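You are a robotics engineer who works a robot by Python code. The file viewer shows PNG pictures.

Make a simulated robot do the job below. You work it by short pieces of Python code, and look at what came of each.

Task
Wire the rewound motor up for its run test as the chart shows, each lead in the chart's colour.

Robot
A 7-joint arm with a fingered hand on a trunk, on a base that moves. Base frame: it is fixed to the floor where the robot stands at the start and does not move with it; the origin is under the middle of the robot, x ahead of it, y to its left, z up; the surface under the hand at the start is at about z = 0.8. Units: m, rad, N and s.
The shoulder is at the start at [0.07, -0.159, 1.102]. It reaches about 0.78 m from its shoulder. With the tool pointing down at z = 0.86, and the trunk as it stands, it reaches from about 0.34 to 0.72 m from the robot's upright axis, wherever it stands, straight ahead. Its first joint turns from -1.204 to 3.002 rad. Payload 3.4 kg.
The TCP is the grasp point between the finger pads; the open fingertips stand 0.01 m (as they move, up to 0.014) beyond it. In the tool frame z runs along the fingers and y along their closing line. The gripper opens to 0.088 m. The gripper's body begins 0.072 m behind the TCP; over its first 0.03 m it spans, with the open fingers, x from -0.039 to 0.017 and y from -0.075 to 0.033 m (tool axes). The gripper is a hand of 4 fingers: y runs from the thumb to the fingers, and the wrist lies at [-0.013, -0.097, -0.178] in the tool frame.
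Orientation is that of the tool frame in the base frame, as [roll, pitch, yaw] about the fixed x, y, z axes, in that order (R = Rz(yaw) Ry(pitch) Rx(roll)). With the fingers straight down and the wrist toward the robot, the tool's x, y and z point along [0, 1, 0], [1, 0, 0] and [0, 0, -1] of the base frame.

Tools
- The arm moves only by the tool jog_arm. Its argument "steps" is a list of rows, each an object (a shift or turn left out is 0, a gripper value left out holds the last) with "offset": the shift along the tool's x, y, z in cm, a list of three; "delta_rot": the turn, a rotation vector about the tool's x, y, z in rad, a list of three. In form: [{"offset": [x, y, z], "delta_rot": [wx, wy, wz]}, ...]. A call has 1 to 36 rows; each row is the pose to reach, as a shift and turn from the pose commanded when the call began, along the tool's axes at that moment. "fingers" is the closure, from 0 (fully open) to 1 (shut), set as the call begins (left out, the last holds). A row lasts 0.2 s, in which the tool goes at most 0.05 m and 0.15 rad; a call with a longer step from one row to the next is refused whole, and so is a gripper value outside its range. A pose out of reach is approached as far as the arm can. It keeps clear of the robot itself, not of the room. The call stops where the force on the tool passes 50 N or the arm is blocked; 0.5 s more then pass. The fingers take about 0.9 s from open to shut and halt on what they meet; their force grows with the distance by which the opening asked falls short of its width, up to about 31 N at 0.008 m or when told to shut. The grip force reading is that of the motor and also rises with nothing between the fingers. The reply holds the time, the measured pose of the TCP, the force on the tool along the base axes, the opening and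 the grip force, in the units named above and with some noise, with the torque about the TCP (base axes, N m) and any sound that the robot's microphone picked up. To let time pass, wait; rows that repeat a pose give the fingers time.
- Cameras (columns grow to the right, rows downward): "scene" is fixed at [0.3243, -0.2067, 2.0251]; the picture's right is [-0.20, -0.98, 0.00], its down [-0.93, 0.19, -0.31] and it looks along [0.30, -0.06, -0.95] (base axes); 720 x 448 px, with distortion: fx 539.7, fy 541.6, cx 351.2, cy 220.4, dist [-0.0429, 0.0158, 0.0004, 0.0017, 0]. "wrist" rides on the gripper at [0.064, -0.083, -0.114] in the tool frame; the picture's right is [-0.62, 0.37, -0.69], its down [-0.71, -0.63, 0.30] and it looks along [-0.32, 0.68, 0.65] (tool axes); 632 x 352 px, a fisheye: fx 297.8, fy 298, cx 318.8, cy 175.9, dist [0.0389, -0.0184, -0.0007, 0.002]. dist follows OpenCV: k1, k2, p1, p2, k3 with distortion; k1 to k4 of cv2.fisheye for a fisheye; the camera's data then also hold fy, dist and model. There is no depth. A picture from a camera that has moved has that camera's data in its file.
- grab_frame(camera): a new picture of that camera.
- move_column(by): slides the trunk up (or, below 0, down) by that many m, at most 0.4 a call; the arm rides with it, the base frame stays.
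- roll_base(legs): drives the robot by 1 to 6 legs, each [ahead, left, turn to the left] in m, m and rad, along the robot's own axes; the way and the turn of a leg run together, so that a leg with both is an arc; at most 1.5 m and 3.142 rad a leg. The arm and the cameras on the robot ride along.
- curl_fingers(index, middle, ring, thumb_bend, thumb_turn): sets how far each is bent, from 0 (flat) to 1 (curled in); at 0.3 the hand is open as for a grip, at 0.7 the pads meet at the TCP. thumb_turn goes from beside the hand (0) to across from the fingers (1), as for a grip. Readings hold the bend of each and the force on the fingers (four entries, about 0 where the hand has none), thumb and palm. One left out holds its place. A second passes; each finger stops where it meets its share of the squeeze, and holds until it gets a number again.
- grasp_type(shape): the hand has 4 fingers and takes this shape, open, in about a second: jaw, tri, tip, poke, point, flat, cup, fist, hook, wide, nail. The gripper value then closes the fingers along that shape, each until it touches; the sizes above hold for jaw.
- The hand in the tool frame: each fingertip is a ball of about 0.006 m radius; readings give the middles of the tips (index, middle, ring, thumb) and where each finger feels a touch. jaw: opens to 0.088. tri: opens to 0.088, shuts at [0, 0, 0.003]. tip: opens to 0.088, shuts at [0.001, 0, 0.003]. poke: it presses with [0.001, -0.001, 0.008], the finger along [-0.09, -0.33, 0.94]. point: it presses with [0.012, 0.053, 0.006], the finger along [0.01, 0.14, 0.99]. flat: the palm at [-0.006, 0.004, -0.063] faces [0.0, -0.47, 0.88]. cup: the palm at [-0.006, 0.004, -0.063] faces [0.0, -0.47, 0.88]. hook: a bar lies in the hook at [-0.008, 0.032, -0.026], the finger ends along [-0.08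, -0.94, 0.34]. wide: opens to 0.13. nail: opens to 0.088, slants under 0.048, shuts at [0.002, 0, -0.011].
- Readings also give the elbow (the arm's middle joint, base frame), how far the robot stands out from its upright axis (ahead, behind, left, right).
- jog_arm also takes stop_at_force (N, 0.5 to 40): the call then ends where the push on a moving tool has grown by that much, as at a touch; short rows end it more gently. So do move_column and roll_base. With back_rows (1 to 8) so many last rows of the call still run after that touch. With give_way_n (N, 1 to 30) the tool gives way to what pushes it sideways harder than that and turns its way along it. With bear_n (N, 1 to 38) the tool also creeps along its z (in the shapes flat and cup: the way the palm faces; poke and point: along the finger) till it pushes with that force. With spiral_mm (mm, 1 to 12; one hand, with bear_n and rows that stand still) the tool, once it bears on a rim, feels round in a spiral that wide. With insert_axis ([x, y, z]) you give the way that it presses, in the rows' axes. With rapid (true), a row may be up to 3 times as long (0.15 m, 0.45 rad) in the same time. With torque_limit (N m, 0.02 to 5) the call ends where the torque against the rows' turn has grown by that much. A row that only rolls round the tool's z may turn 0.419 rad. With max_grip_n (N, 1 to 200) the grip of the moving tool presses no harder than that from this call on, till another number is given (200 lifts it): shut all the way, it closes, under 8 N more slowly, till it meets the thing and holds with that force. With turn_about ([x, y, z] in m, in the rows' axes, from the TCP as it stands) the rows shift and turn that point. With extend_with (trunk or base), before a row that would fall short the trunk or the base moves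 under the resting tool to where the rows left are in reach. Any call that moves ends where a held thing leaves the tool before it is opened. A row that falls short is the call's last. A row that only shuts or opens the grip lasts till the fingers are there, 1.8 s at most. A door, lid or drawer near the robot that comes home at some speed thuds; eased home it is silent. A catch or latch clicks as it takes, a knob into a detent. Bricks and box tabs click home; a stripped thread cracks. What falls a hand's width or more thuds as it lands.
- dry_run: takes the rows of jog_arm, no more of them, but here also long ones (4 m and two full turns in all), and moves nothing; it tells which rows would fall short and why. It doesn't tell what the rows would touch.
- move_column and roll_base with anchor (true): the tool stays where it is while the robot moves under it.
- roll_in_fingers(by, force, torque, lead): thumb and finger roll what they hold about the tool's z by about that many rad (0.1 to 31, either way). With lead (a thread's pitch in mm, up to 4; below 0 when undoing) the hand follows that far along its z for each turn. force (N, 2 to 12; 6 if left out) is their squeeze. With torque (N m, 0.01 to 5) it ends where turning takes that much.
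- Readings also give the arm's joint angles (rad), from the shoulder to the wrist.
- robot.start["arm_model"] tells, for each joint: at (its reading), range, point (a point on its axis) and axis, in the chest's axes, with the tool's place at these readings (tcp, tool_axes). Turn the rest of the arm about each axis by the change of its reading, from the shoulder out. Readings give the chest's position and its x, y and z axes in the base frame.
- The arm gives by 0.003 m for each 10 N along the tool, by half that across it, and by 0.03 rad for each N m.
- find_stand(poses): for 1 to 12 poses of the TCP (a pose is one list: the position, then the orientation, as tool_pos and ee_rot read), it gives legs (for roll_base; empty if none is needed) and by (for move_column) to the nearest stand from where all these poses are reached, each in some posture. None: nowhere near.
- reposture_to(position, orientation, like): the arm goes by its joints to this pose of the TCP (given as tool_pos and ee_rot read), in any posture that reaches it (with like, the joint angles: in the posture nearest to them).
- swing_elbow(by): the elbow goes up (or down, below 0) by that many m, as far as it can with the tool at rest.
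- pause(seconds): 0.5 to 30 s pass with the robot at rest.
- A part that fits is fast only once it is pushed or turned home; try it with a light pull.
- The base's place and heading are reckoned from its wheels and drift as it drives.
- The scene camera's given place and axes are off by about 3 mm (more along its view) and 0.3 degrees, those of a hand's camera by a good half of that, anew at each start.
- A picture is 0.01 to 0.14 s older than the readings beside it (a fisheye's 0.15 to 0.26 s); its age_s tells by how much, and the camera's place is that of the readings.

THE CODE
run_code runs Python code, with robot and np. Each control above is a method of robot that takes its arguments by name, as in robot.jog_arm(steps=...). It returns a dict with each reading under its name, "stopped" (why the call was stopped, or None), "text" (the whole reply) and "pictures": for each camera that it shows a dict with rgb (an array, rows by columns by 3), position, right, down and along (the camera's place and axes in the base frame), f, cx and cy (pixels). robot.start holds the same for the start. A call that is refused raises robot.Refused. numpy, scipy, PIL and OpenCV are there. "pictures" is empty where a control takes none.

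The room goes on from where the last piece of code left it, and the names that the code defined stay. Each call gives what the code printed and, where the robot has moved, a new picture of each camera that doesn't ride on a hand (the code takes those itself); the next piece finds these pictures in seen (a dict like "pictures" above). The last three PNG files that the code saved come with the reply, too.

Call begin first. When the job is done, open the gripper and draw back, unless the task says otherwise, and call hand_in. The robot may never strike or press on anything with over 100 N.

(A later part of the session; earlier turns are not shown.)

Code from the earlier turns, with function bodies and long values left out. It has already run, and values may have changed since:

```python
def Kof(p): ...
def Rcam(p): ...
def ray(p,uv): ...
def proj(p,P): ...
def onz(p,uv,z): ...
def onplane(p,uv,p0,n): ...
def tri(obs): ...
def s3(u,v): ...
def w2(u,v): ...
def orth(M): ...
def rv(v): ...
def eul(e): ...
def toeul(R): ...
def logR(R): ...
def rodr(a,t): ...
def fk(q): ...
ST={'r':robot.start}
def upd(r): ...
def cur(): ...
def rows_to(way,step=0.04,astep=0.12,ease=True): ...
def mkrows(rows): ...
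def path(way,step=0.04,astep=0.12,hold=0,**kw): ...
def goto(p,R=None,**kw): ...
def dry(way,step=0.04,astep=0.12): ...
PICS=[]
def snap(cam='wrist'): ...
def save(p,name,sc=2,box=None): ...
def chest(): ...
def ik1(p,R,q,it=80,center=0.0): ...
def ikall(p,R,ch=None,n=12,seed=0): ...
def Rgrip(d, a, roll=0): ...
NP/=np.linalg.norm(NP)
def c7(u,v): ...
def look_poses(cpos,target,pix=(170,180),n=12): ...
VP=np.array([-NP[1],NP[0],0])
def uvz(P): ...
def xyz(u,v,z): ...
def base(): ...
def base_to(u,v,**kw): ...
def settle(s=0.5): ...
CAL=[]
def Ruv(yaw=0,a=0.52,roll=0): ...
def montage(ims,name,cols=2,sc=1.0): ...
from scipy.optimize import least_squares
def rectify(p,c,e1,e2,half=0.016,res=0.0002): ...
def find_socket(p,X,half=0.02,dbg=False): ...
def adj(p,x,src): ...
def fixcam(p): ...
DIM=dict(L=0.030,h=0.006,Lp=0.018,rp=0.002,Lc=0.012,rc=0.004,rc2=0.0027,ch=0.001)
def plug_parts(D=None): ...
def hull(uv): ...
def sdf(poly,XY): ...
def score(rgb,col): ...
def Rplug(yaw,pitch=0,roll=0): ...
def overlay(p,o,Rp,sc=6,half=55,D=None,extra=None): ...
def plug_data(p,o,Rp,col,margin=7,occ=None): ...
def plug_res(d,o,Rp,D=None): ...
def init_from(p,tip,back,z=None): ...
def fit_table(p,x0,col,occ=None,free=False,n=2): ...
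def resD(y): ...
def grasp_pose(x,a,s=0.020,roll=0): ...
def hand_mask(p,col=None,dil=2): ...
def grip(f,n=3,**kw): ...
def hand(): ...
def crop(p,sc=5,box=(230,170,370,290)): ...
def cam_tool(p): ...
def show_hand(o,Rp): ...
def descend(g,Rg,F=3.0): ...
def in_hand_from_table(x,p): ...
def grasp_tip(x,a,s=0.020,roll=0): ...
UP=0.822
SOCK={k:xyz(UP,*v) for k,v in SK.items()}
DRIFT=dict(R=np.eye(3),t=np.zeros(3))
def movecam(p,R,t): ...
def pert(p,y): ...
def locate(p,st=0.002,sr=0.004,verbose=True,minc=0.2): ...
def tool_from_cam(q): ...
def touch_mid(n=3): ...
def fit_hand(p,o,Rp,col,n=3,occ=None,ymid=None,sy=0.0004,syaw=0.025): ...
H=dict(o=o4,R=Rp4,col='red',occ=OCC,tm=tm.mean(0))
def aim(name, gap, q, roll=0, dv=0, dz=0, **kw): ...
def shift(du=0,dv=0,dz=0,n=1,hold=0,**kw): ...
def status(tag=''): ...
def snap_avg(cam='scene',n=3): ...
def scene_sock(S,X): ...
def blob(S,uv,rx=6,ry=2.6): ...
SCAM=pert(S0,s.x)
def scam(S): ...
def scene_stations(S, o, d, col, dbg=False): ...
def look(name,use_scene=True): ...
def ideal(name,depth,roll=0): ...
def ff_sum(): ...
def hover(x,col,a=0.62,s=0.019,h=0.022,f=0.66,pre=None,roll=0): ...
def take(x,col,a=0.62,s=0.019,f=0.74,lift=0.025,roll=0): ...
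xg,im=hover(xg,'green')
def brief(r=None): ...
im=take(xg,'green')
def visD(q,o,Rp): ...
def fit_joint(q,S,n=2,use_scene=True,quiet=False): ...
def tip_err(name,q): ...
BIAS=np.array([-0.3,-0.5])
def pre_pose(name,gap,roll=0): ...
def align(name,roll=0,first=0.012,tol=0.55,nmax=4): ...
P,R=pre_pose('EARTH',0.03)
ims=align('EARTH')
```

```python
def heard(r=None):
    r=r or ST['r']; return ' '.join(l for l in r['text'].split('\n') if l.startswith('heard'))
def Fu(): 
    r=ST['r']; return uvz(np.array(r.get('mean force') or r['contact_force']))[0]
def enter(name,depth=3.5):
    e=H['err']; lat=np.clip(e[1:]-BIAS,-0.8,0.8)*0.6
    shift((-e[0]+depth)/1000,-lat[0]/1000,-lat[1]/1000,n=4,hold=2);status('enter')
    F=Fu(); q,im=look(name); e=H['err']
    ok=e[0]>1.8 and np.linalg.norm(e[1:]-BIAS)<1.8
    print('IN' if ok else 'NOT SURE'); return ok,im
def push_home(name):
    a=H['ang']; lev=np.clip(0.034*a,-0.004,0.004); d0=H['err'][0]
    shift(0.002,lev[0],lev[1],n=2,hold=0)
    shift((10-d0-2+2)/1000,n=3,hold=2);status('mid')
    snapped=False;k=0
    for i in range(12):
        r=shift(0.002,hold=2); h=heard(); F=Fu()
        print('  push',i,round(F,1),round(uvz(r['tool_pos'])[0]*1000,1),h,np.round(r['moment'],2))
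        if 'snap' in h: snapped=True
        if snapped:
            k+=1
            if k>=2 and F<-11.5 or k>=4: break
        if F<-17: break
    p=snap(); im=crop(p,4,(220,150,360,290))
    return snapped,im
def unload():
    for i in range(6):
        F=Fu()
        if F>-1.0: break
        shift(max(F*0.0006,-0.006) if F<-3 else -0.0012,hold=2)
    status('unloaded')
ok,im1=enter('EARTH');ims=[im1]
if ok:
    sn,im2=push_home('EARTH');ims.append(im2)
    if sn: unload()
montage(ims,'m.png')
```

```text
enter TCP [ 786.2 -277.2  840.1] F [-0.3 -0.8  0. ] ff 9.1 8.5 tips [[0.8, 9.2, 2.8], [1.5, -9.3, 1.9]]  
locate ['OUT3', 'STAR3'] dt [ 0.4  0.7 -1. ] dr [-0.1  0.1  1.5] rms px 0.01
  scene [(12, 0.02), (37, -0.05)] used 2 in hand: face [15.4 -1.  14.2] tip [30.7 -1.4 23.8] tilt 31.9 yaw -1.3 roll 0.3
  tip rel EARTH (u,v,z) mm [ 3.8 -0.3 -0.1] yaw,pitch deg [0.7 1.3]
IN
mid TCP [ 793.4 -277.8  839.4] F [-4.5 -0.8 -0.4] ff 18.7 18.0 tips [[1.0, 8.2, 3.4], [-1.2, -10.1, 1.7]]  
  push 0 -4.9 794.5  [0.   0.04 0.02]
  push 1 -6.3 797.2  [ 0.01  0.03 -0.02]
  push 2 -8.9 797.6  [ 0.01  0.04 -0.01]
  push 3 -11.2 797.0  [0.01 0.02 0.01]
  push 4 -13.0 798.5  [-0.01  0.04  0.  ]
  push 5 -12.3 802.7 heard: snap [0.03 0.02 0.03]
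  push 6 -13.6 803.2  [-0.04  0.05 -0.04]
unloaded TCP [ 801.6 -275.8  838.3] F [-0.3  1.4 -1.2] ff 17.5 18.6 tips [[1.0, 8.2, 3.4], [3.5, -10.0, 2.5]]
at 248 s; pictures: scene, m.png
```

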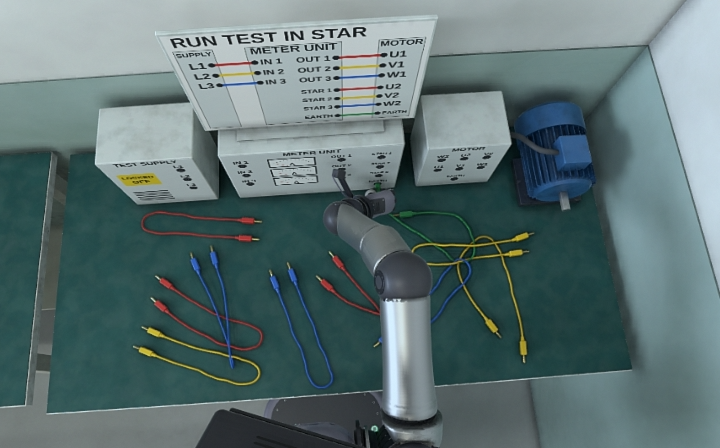

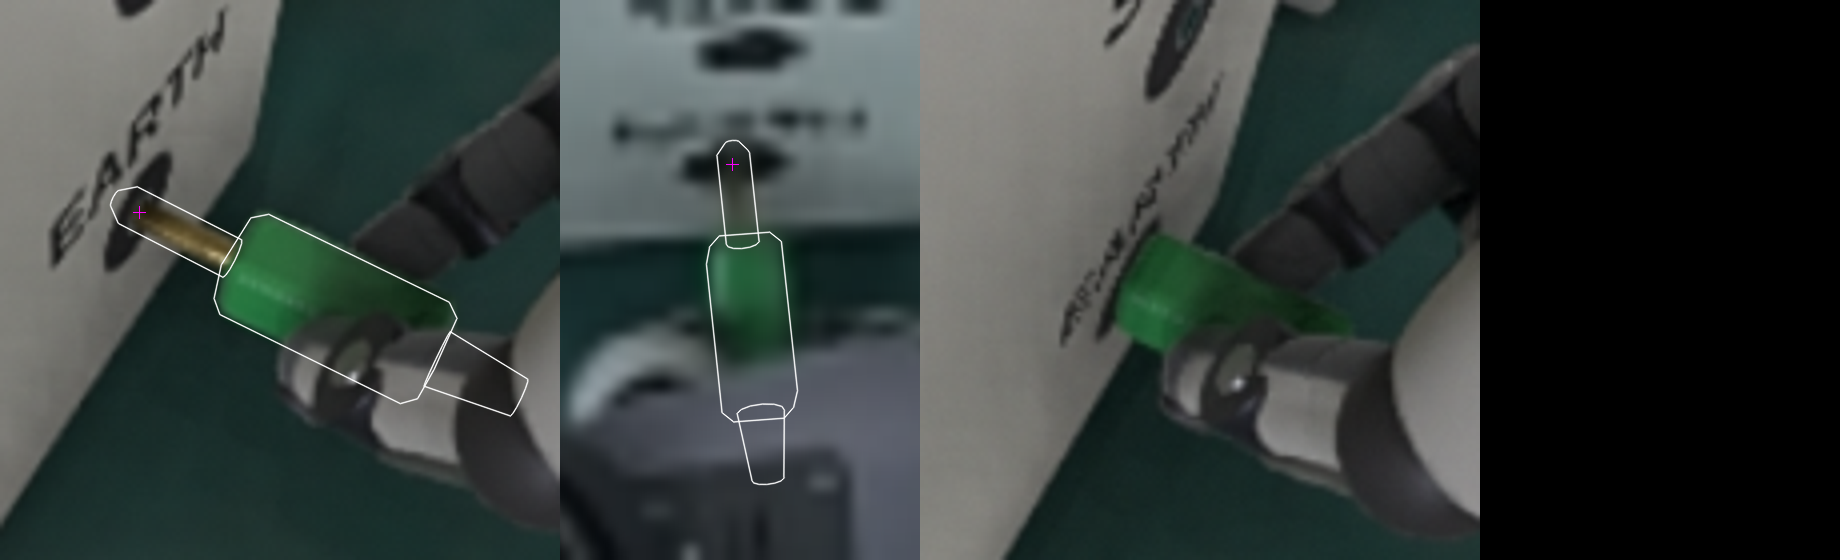

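```python
def release(f=0.72):
    grip(f,4); t,R=cur()
    r=path([(t+xyz(-0.008,0,0.022),R),(t+xyz(-0.05,0,0.06),R)],step=0.012,hold=1)
    settle();return snap()
p=release();save(p,'w1.png')
def park_left():
    t,R=cur()
    return path([(np.r_[t[:2],max(t[2],1.0)]-NP*max(0,t@NP-0.7),R),(xyz(0.62,0.12,1.05),Ruv(0,0.5))],step=0.04,hold=1)
r=park_left();brief()
S=snap_avg();save(S,'c1.png',6,(350,170,570,380))
```

```text
t 257.1  uvz [0.6351 0.0482 1.0416] F [0.1, -0.1, -0.5] open 0.0232 gf 0.0 q [ 2.12 -0.34  1.31  1.21  1.67  1.98 -0.04] elbow [ 0.47 -0.14  1.23]
at 257 s; pictures: scene, w1.png, c1.png
```

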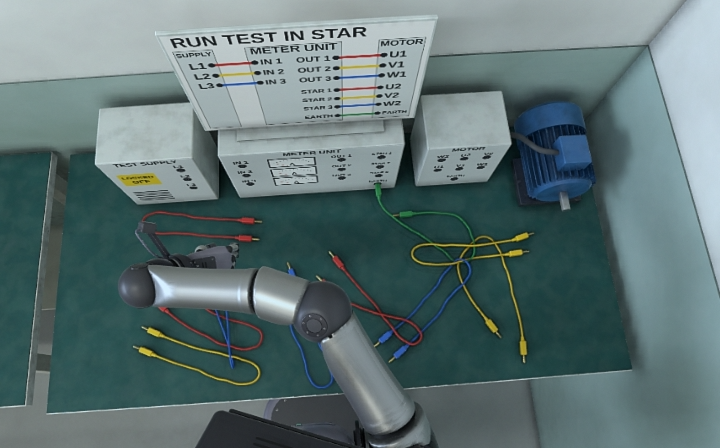

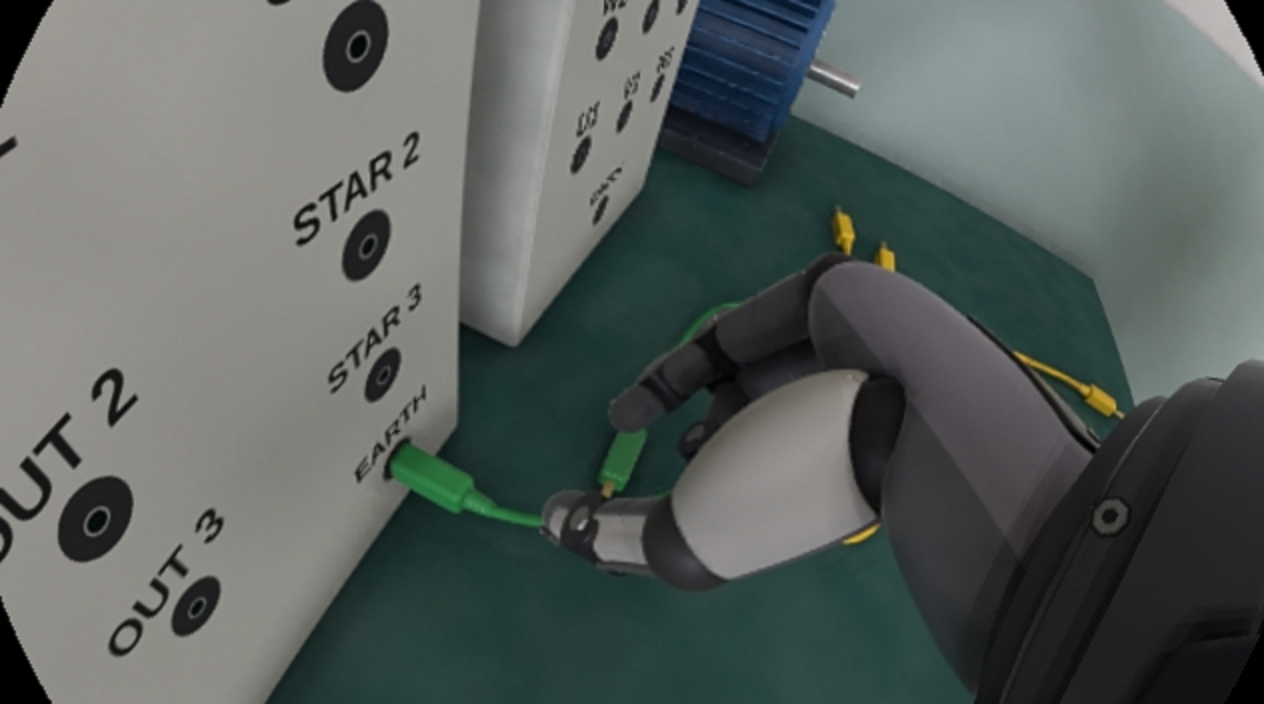

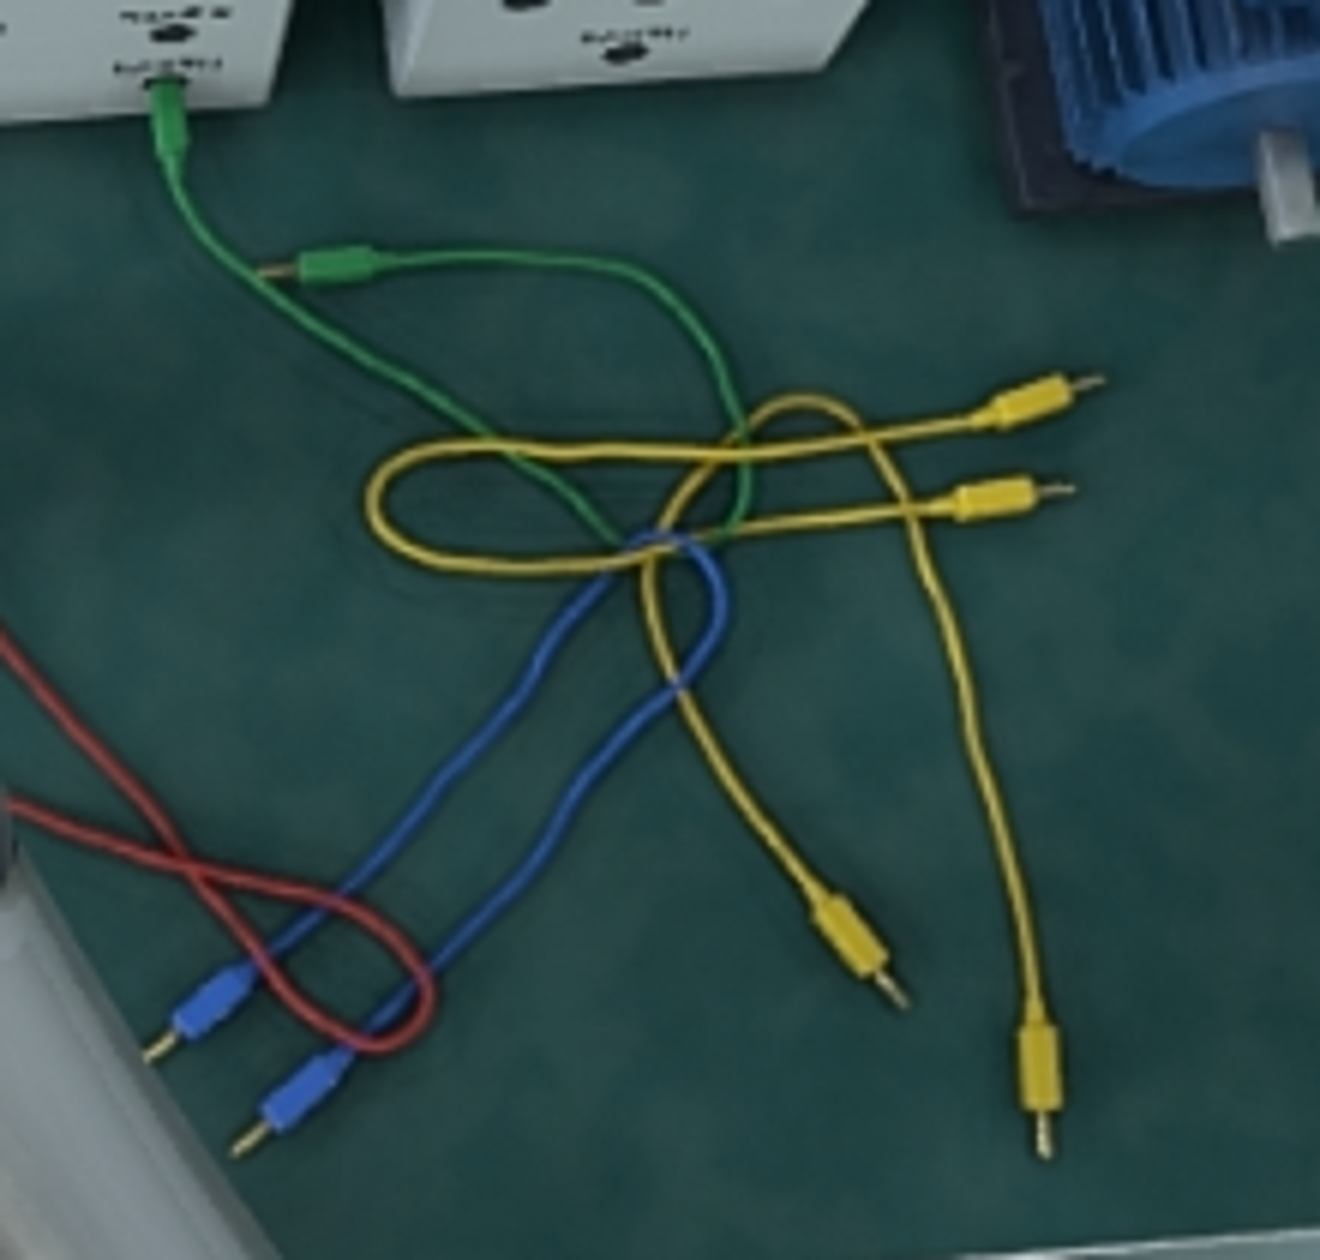

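```python
def cpx(box,sc): return lambda u,v: np.array([box[0]+(u+.5)/sc-.5,box[1]+(v+.5)/sc-.5])
def from_scene(tip,back):
    x=init_from(SCAM,tip,back); Ri=DRIFT['R'].T
    x[:3]=Ri@(x[:3]-DRIFT['t']); x[3]+=np.arctan2(Ri[1,0],Ri[0,0]); print('plug face uvz',np.round(uvz(x[:3]),3),'yaw rel',round(np.degrees(x[3]+0.1263))); return x
c=cpx((350,170),6)
xg=from_scene(c(250,274),c(378,262))
g,Rg=grasp_tip(xg,0.62)
way=[(xyz(0.66,-0.2,0.98),Ruv(0.3,0.55)),(g+[0,0,0.08],Rg)]
print(dry(way+[(g,Rg)]))
for m,q,el in sorted(ikall(g,Rg),key=lambda x:-x[0])[:4]: print(round(m,2),np.round(q,2),np.round(uvz(el),2))
```

```text
plug face uvz [ 0.75  -0.322  0.806] yaw rel 92
every row is in reach
fingertips at the last pose, as now bent (base frame): [[0.717, -0.437, 0.805], [0.693, -0.465, 0.836], [0.688, -0.48, 0.833], [0.68, -0.432, 0.805]]
1.17 [ 1.45  1.1   1.23  1.34 -0.67 -0.45 -0.24] [ 0.39 -0.49  1.07]
1.17 [ 1.78  0.98  0.69  1.34  0.01 -0.39 -0.7 ] [ 0.42 -0.48  1.11]
1.05 [ 1.91  0.85  0.39  1.34  0.54 -0.43 -1.06] [ 0.44 -0.46  1.14]
1.01 [ 1.96  0.77  0.25  1.34  0.79 -0.48 -1.21] [ 0.45 -0.45  1.15]
at 257 s; pictures: scene
```

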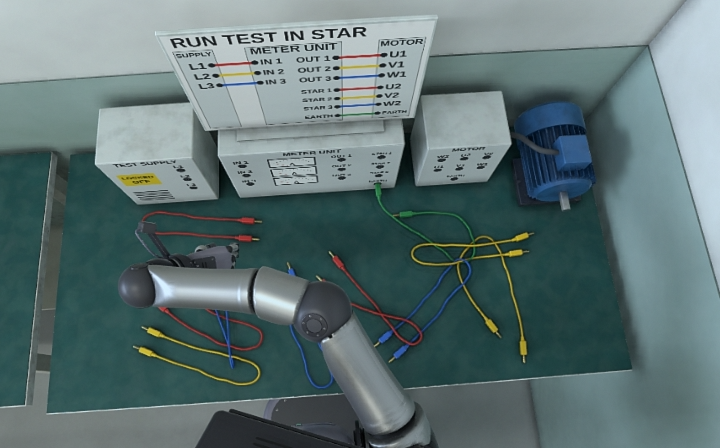

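```python
xg,im=hover(xg,'green',pre=way);brief();save(im,'m.png',1);save(PICS[-1],'w1.png')
```

```text
hover fit shift mm [ 0.5 -2.3] deg -0.3 rms 0.127 pose err [-1.2 -0.1 -0.5]
t 263.4  uvz [ 0.749  -0.3439  0.8312] F [-0.1, 0.0, 0.7] open 0.0271 gf 0.0 q [ 2.07  0.7   0.11  1.41  0.93 -0.52 -1.26] elbow [ 0.45 -0.44  1.18]
at 263 s; pictures: scene, m.png, w1.png
```

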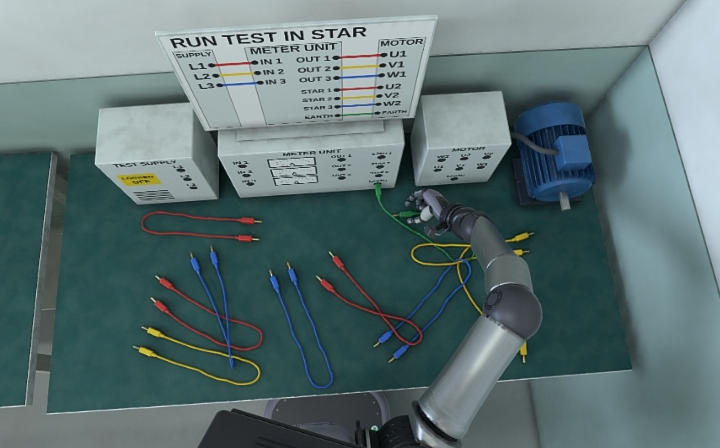

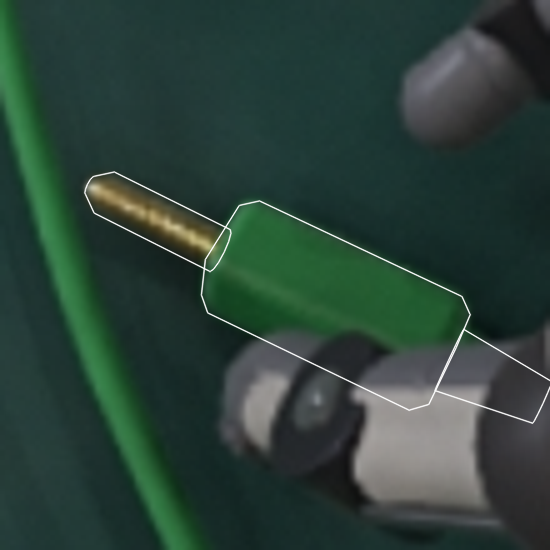

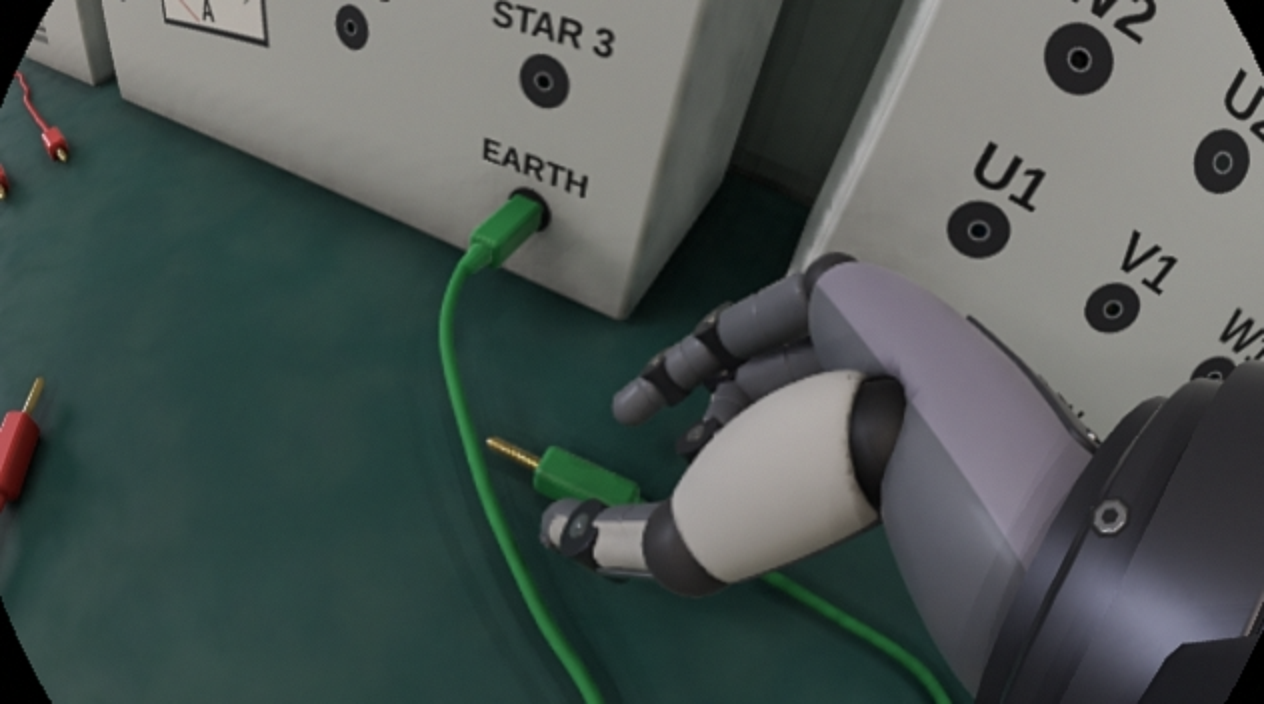

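```python
im0=take(xg,'green',f=0.77,lift=0.008)
shift(-0.005,-0.03,0.01,n=3)
ROLL=-0.15
P,R=pre_pose('MEARTH',0.03,ROLL)
way=[(xyz(0.73,-0.42,0.85),Ruv(0.9,0.6)),(P+[0,0,0.01],R),(P,R)];print(dry(way))
r=path(way,step=0.02,astep=0.08,hold=1);brief()
ims=align('MEARTH',ROLL);montage(ims+[im0],'m.png')
```

```text
down 2 TCP-g [-0.7 -0.8  0.9] ff [0.0, 0.0, 0.1, 0.0, 1.8, 0.1]
in hand: face [14.9  0.7 16.3] tip [29.6  0.7 26.7] tilt 35.6 yaw 0.1 roll 0.1
open 0.0068 gf 8.8 ff [8.0, 0.0, 0.1, 0.0, 9.3, 0.1] tips [[1.5, 7.9, 2.9], [-6.6, -2.1, -48.9], [1.1, -11.7, 3.6]] touch [[0.0014, 0.0037, 0.0028], None, None, [0.0, -0.0081, 0.0043]] F [-0.38, 0.05, 1.14]
open 0.0068 gf 9.2 ff [9.3, 0.0, 0.0, 0.0, 9.4, 0.1] tips [[1.4, 7.6, 4.6], [-6.6, -2.1, -48.9], [1.0, -11.2, 2.9]] touch [[0.0009, 0.0045, 0.0028], None, None, [0.0008, -0.0063, 0.0019]] F [-0.44, 0.54, 0.18]
in hand: face [14.5 -1.2 17.6] tip [28.3 -1.1 29.1] tilt 39.9 yaw 0.1 roll -0.1
every row is in reach
fingertips at the last pose, as now bent (base frame): [[0.689, -0.561, 0.839], [0.652, -0.541, 0.873], [0.637, -0.539, 0.869], [0.691, -0.542, 0.838]]
t 278.1  uvz [ 0.7509 -0.4611  0.8404] F [-0.6, 0.2, -0.3] open 0.0074 gf 9.2 q [ 1.79  0.97  0.8   1.72  0.53  1.31 -0.19] elbow [ 0.42 -0.48  1.12]
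locate ['U1', 'V1', 'W1', 'MEARTH'] dt [ 1.6  0.6 -0.8] dr [-2.8  1.8 -0.5] rms px 0.06
  scene [(42, -0.0), (43, -0.09)] used 2 in hand: face [16.2 -2.4 15. ] tip [31.4 -2.9 24.7] tilt 32.4 yaw -1.7 roll -0.1
  tip rel MEARTH (u,v,z) mm [-30.1   2.    5.7] yaw,pitch deg [2.6 6.9]
locate ['U1', 'V1', 'W1', 'MEARTH'] dt [ 1.2 -0.1 -1.2] dr [-2.9  2.7 -2.2] rms px 0.05
  scene [(29, -0.0), (42, -0.08)] used 2 in hand: face [16.4 -2.5 14.9] tip [31.7 -3.3 24.3] tilt 31.6 yaw -2.6 roll 0.2
  tip rel MEARTH (u,v,z) mm [-11.7   0.8   0.2] yaw,pitch deg [0.9 0.8]
locate ['U1', 'V1', 'W1', 'MEARTH'] dt [ 1.2  1.  -0.9] dr [-3.6  2.3 -0.6] rms px 0.06
  scene [(22, 0.02), (43, -0.09)] used 2 in hand: face [16.5 -2.6 14.7] tip [31.7 -3.3 24.2] tilt 32.1 yaw -2.1 roll 0.3
  tip rel MEARTH (u,v,z) mm [-5.  -1.1 -0.2] yaw,pitch deg [0.4 0.4]
locate ['U1', 'V1', 'W1', 'MEARTH'] dt [ 1.7  0.5 -1.8] dr [-3.7  2.4 -1.7] rms px 0.07
  scene [(19, 0.01), (45, -0.08)] used 2 in hand: face [16.7 -2.7 14.4] tip [32.2 -3.6 23.5] tilt 30.5 yaw -2.6 roll 0.3
  tip rel MEARTH (u,v,z) mm [-2.4  0.   0.3] yaw,pitch deg [1.1 1.9]
locate ['U1', 'V1', 'W1', 'MEARTH'] dt [ 1.8  0.5 -1.9] dr [-3.9  2.5 -1.7] rms px 0.08
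  scene [(20, 0.0), (45, -0.05)] used 2 in hand: face [16.7 -2.7 14.6] tip [32.2 -3.6 23.7] tilt 30.5 yaw -2.8 roll 0.3
  tip rel MEARTH (u,v,z) mm [-2.3  0.1  0.2] yaw,pitch deg [1.3 1.9]
at 284 s; pictures: scene, m.png
```

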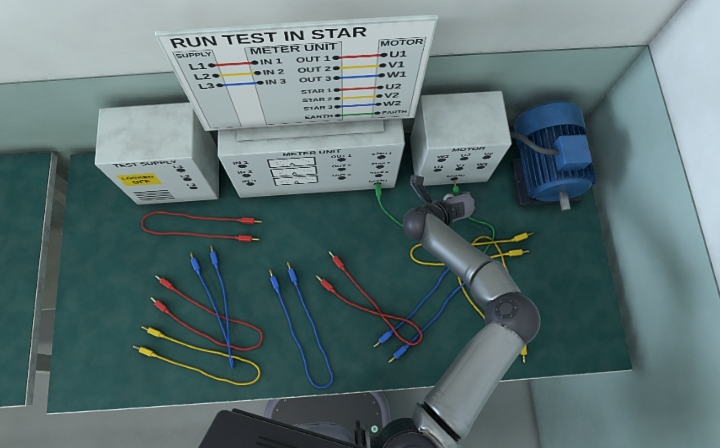

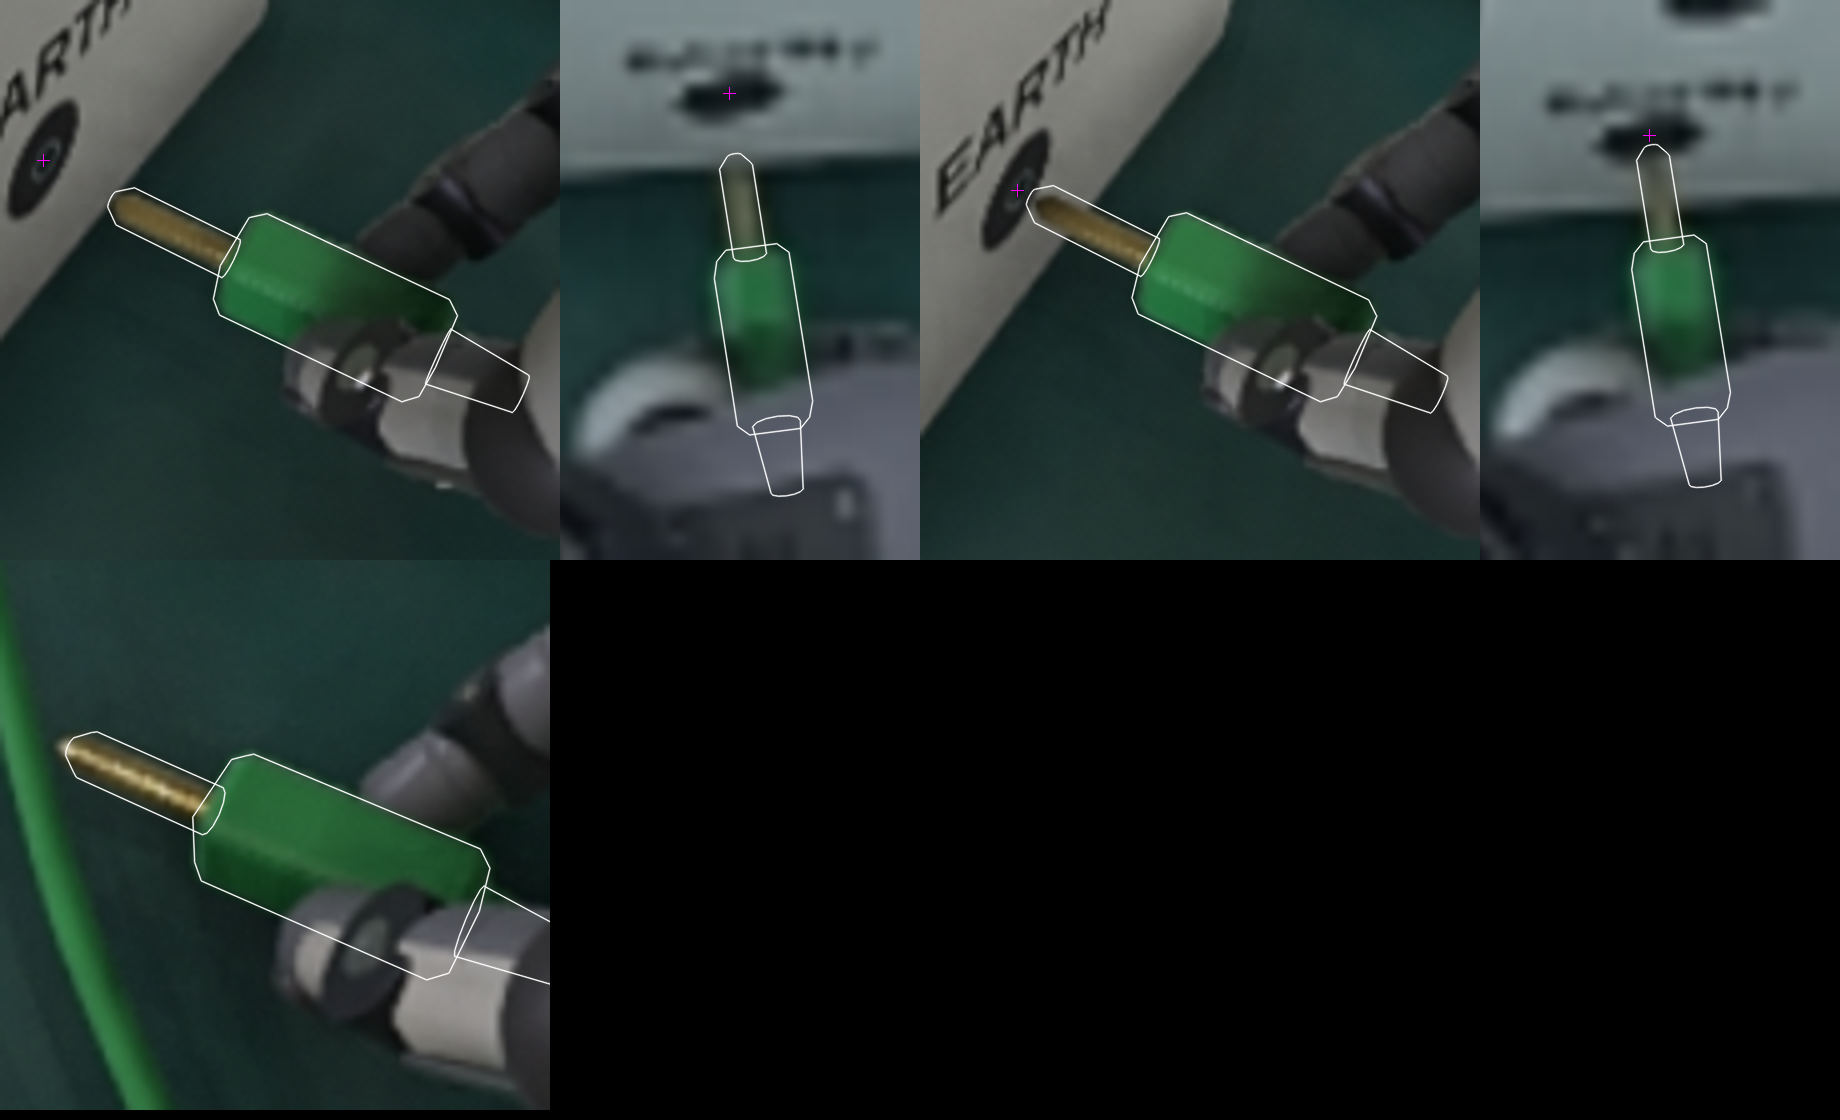

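```python
def insert(name,rel=True):
    ok,im1=enter(name);ims=[im1];sn=False
    if ok:
        sn,im2=push_home(name);ims.append(im2)
        if sn:
            unload()
            if rel:
                p=release(); ims.append(crop(p,4,(150,150,340,290))); DONE.append(name)
    montage(ims,'m.png'); return sn
DONE=['EARTH']
sn=insert('MEARTH')
```

```text
enter TCP [ 782.5 -462.3  837.7] F [-3.3 -0.5  0.5] ff 19.0 18.5 tips [[1.4, 7.6, 4.6], [0.1, -10.7, 2.8]]  
locate ['U1', 'V1', 'W1'] dt [ 1.1  0.6 -0.6] dr [ 0.  -0.1  0.9] rms px 0.0
  scene [(17, 0.01), (45, 0.02)] used 2 in hand: face [15.  -2.7 14.7] tip [30.3 -4.2 24. ] tilt 31.3 yaw -4.7 roll 0.3
  tip rel MEARTH (u,v,z) mm [ 0.5  0.  -2.3] yaw,pitch deg [3.1 1. ]
NOT SURE
at 286 s; pictures: scene, m.png
```

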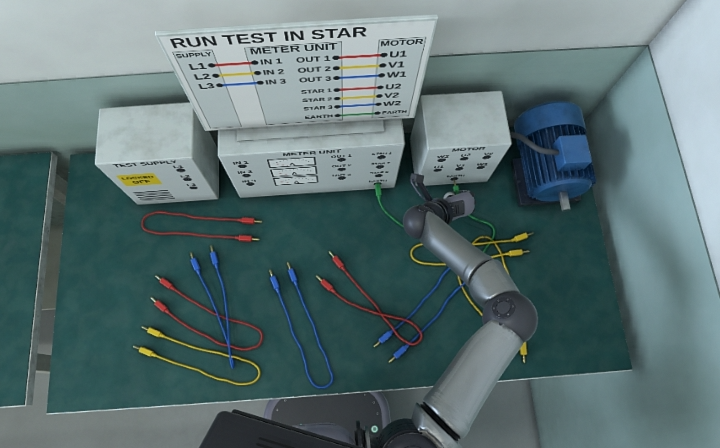

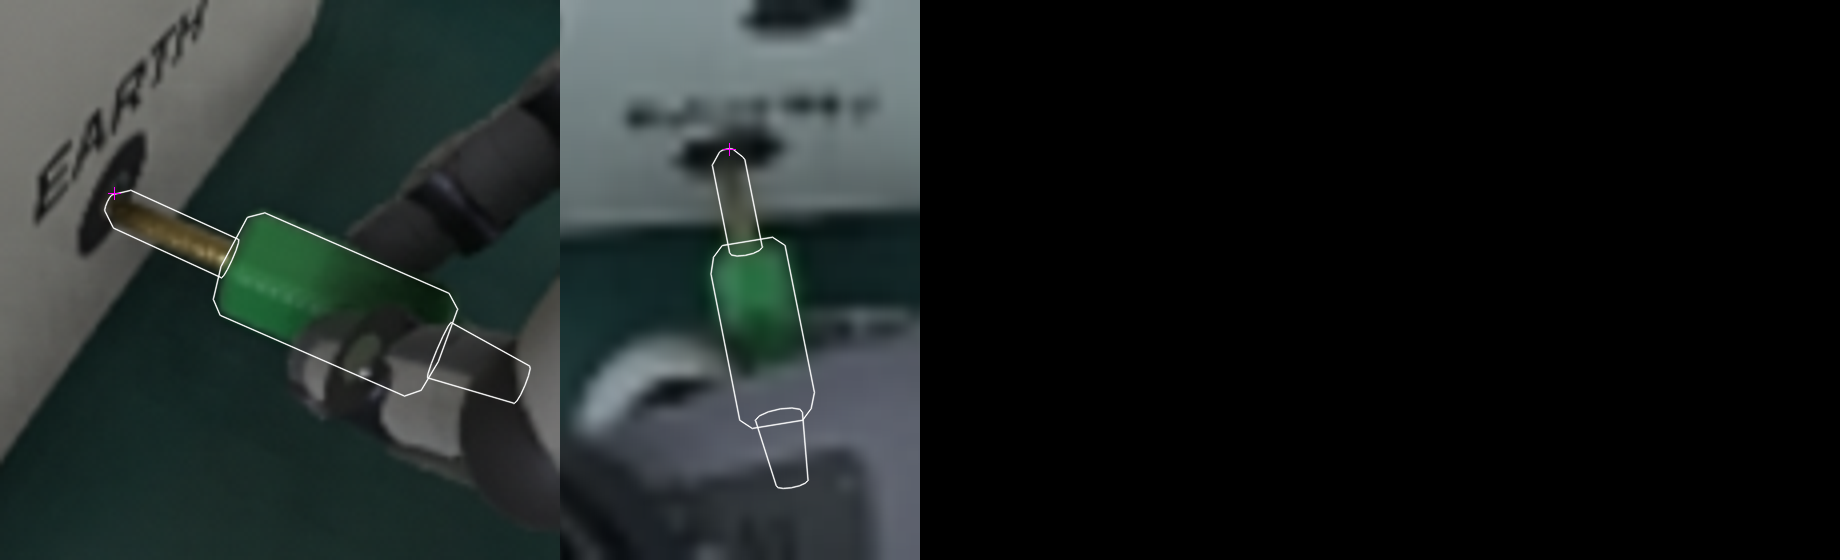

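```python
def seq(pts,**kw):
    t,R=cur(); rows=[{'offset':[float(a) for a in R.T@(DRIFT['R'].T@xyz(*p))/10]} for p in pts]
    return upd(robot.jog_arm(steps=rows,**kw))
def restroke(du,dv,dz,back=7):
    b=min(du,0)-back
    return seq([(b/2,dv/2,dz/2),(b,dv,dz),(b,dv,dz)]+[(b+(du-b)*k/3,dv,dz) for k in(1,2,3)]+[(du,dv,dz)])
BIAS=np.array([-0.2,-0.3])
def fine(name,tol=0.55,nmax=4,q=None):
    for i in range(nmax):
        e=H['err']; lat=e[1:]-BIAS; gain=1.0 if i==0 else 0.8
        restroke(-e[0]-3,-lat[0]*gain,-lat[1]*gain)
        q,im=look(name); e=H['err']; lat=e[1:]-BIAS
        if np.linalg.norm(lat)<tol*(1+0.25*i) and e[0]>-4.5: break
    return im
def align(name,roll=0,first=0.012):
    ims=[]
    q,im=look(name)
    goto(*aim(name,first,q,roll),step=0.012,hold=1)
    q,im=look(name);ims.append(im)
    if np.abs(H['ang']).max()>0.03:
        goto(*aim(name,0.010,q,roll),step=0.004,hold=1); q,im=look(name)
    ims.append(fine(name)); return ims
def enter(name,depth=3.3):
    e=H['err']
    shift((-e[0]+depth)/1000,n=3,hold=2);status('enter')
    F=Fu(); q,im=look(name); e=H['err']
    ok=e[0]>1.8 and np.linalg.norm(e[1:]-BIAS)<1.8
    print('IN' if ok else 'NOT SURE'); return ok,im
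shift(-0.008,n=2,hold=1);status()
q,im=look('MEARTH')
goto(*aim('MEARTH',0.008,q,ROLL),step=0.004,hold=1);q,im=look('MEARTH')
im=fine('MEARTH')
if np.linalg.norm(H['err'][1:]-BIAS)<0.9: sn=insert('MEARTH')
else: save(im,'m.png',1)
```

```text
TCP [ 776.7 -462.5  836.9] F [ 0.3  0.5 -0.4] ff 9.1 9.1 tips [[1.4, 7.6, 4.6], [1.6, -10.6, 1.7]]  
locate ['U1', 'V1', 'W1', 'MEARTH'] dt [ 1.6  0.7 -0.8] dr [-3.4  1.8 -0.7] rms px 0.07
  scene [(22, 0.05), (41, -0.09)] used 2 in hand: face [16.6 -2.4 14.5] tip [32.1 -2.8 23.7] tilt 30.8 yaw -1.4 roll 0.3
  tip rel MEARTH (u,v,z) mm [-4.9 -0.6 -1.3] yaw,pitch deg [-0.2  1.8]
locate ['U1', 'V1', 'W1', 'MEARTH'] dt [ 1.7 -0.1 -0.8] dr [-3.9  2.3 -1. ] rms px 0.07
  scene [(26, 0.03), (39, -0.1)] used 2 in hand: face [16.5 -2.3 14.6] tip [31.8 -2.5 24.1] tilt 31.6 yaw -0.8 roll 0.3
  tip rel MEARTH (u,v,z) mm [-7.9 -0.1 -0.7] yaw,pitch deg [-0.3 -1. ]
locate ['U1', 'V1', 'W1', 'MEARTH'] dt [ 2.   0.7 -1.1] dr [-4.1  1.3 -2.6] rms px 0.07
  scene [(19, -0.01), (44, -0.08)] used 2 in hand: face [16.3 -3.  14.4] tip [32.  -4.2 23.1] tilt 29.0 yaw -3.8 roll 0.2
  tip rel MEARTH (u,v,z) mm [-2.9  1.2  0.9] yaw,pitch deg [3.  1.1]
locate ['U1', 'V1', 'W1', 'MEARTH'] dt [ 1.2  0.6 -1. ] dr [-4.   1.3 -1.8] rms px 0.04
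  scene [(19, 0.01), (43, -0.09)] used 2 in hand: face [16.1 -3.2 14.6] tip [31.6 -4.4 23.6] tilt 30.1 yaw -3.8 roll 0.2
  tip rel MEARTH (u,v,z) mm [-2.7  0.3 -0.4] yaw,pitch deg [2.9 0.1]
enter TCP [ 784.  -464.5  839.9] F [ 0.1 -0.3 -0. ] ff 8.6 8.8 tips [[1.4, 7.6, 4.6], [0.0, -10.9, 3.0]]  
locate ['U1', 'V1', 'W1'] dt [ 1.6  1.  -0.9] dr [ 0.  -0.2  0.7] rms px 0.01
  scene [(15, 0.02), (43, -0.08)] used 2 in hand: face [16.1 -2.8 14.5] tip [31.9 -3.9 23.2] tilt 28.8 yaw -3.5 roll 0.2
  tip rel MEARTH (u,v,z) mm [ 2.9 -0.   0.2] yaw,pitch deg [2.9 1.5]
IN
mid TCP [ 792.9 -461.5  839.9] F [-3.5 -0.8 -0.1] ff 19.1 18.9 tips [[1.0, 8.0, 2.7], [1.3, -10.4, 1.2]]  
  push 0 -2.9 794.5  [ 0.02 -0.02  0.02]
  push 1 -6.5 795.4  [0.01 0.   0.  ]
  push 2 -8.6 796.4  [-0.01  0.01 -0.03]
  push 3 -11.7 796.0  [ 0.03  0.   -0.03]
  push 4 -13.8 796.8  [ 0.    0.   -0.05]
  push 5 -16.5 798.1  [ 0.01 -0.01 -0.04]
  push 6 -16.4 799.8  [ 0.02  0.03 -0.09]
  push 7 -16.8 801.6  [ 0.03  0.04 -0.1 ]
  push 8 -18.2 803.3  [ 0.01 -0.01 -0.14]
at 303 s; pictures: scene, m.png
```

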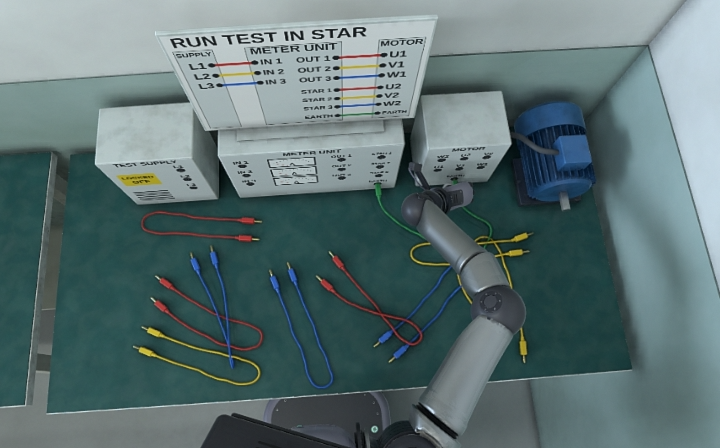

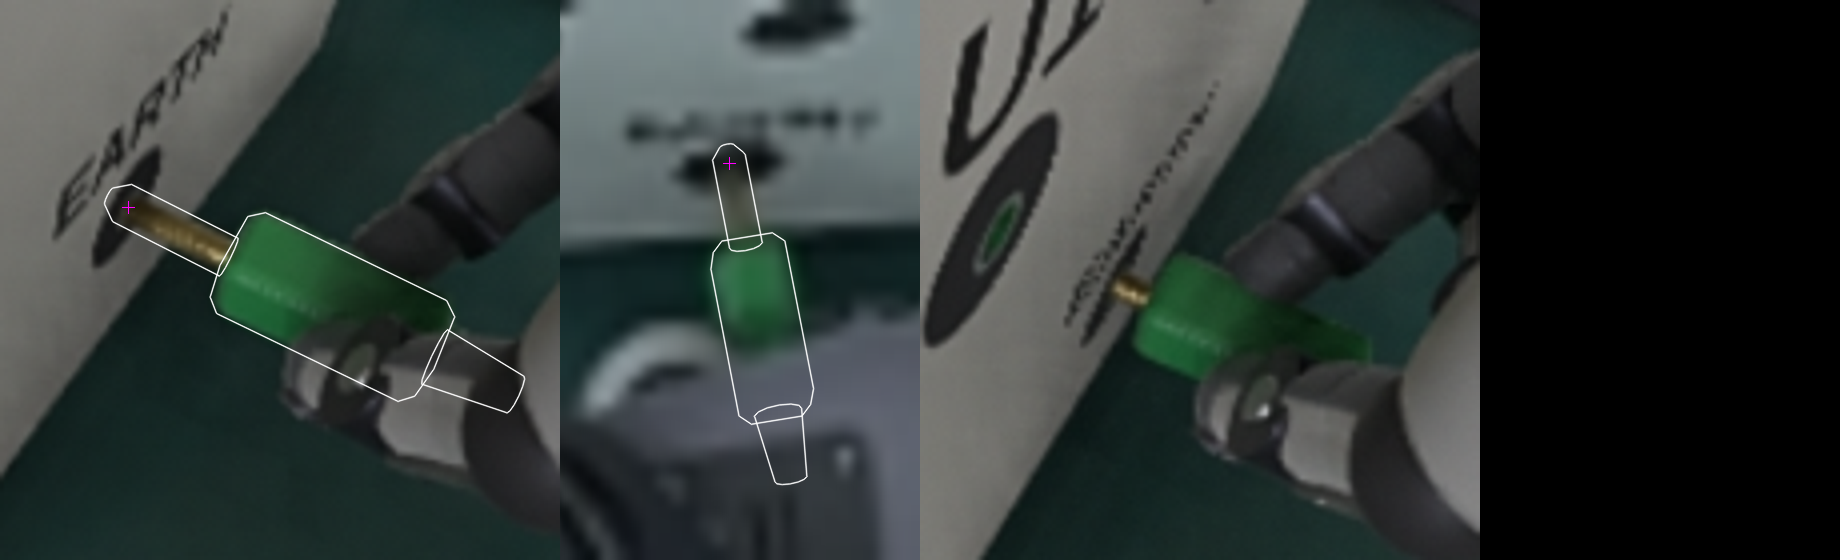

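```python
hand();print(ST['r']['mean force'])
unload();hand()
p=snap_avg('wrist',2);q,ob=locate(p)
o,Rp=ideal('MEARTH',0.012,ROLL)
S=snap_avg()
montage([overlay(q,o,Rp,sc=6,half=60,extra=[SOCK['MEARTH']]),overlay(scam(S),o,Rp,sc=18,half=20)],'m.png')
tt,Rt=tool_from_cam(q);print(uvz(tt-SOCK['MEARTH'])*1000,Rt.T@(o-tt)*1000,Rt.T@NP)
```

```text
open 0.005 gf 19.8 ff [19.2, 0.1, 0.0, 0.1, 21.4, 0.0] tips [[1.9, 7.6, 3.3], [-7.0, -0.9, -50.1], [-6.5, -10.4, 1.2]] touch [[0.0015, 0.0046, 0.0035], None, None, [-0.005, -0.007, 0.0009]] F [-17.84, 3.67, 0.21]
[-17.84, 3.67, 0.21]
unloaded TCP [ 798.8 -461.3  839.6] F [-0.4 -1.5  0.4] ff 9.4 8.5 tips [[3.1, 7.7, 3.9], [-2.2, -11.9, 1.1]]  
open 0.0047 gf 13.0 ff [9.4, 0.0, 0.0, 0.0, 8.5, 0.1] tips [[3.1, 7.7, 3.9], [-7.0, -0.9, -50.1], [-2.2, -11.9, 1.1]] touch [[0.003, 0.0048, 0.0039], None, None, [-0.0017, -0.0069, 0.0026]] F [-0.61, -1.48, 0.43]
locate ['U1'] dt [ 1.9  0.5 -0. ] dr [ 0.1 -0.4  0.4] rms px 0.0
[-21.7541  -0.4441   5.1609] [10.9668 -1.5224 12.3465] [ 0.8604 -0.0203  0.5093]
at 305 s; pictures: scene, m.png
```

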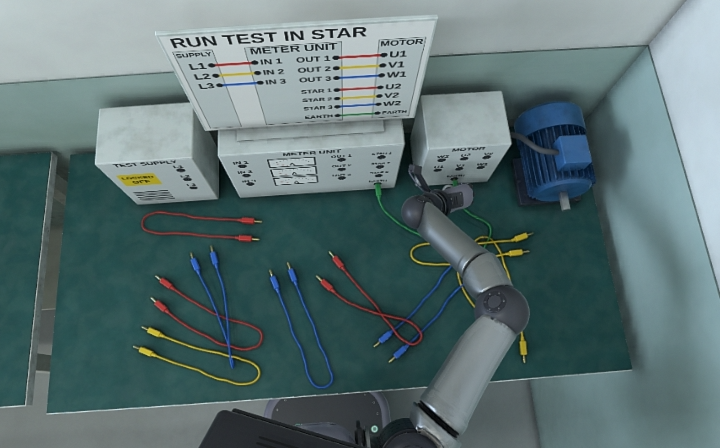

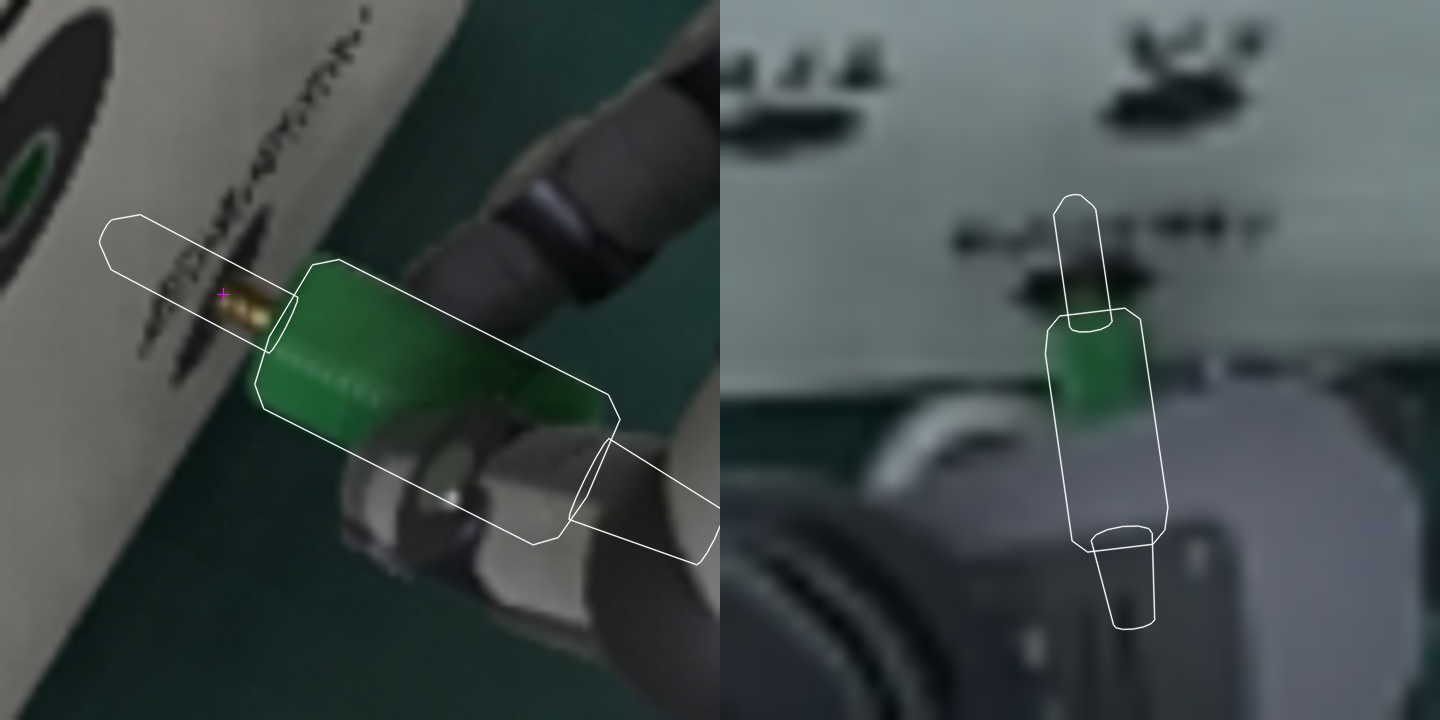

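```python
def regrip_pose(name,depth,q,a=0.87,s=0.021,roll=0,h=0.0):
    tt,Rt=tool_from_cam(q); Rn=Rgrip(NP,a,roll)
    tn=SOCK[name]-NP*(0.018-depth+s)+[0,0,h]-Rn@np.array([0.001,-0.001,0.003])
    t0,R0=cur(); return t0+R0@Rt.T@(tn-tt),R0@Rt.T@Rn
grip(0.72,4);hand()
P,R=regrip_pose('MEARTH',0.0125,q,roll=ROLL)
r=goto(P,R,astep=0.06,hold=1);settle();hand();brief()
p=snap_avg('wrist',2);q,ob=locate(p)
o,Rp=ideal('MEARTH',0.0125,ROLL)
tt,Rt=tool_from_cam(q);print(Rt.T@(o-NP*0.021-tt)*1000)
montage([overlay(q,o,Rp,sc=6,half=60,extra=[SOCK['MEARTH']])],'m.png',1)
```

```text
open 0.0252 gf 0.0 ff [0.1, 0.0, 0.0, 0.0, 0.1, 0.0] tips [[-0.1, 18.2, 3.8], [-7.0, -3.5, -39.5], [-1.0, -18.6, 2.0]] touch None F [-0.42, -0.1, 0.06]
open 0.0252 gf 0.0 ff [0.1, 0.0, 0.0, 0.0, 0.0, 0.0] tips [[-0.1, 18.2, 3.8], [-7.0, -3.5, -39.5], [-0.6, -19.0, 1.8]] touch None F [0.58, -0.36, -0.23]
t 308.6  uvz [ 0.7915 -0.4619  0.8387] F [-0.3, 0.5, 0.2] open 0.0252 gf 0.0 q [ 1.71  0.89  0.8   1.58  0.39  1.22 -0.01] elbow [ 0.44 -0.46  1.1 ]
locate ['U1', 'V1', 'W1'] dt [ 1.3  0.6 -1.1] dr [-0.5  0.2  1. ] rms px 0.02
[ 0.9538 -1.9948  3.9693]
at 309 s; pictures: scene, m.png
```

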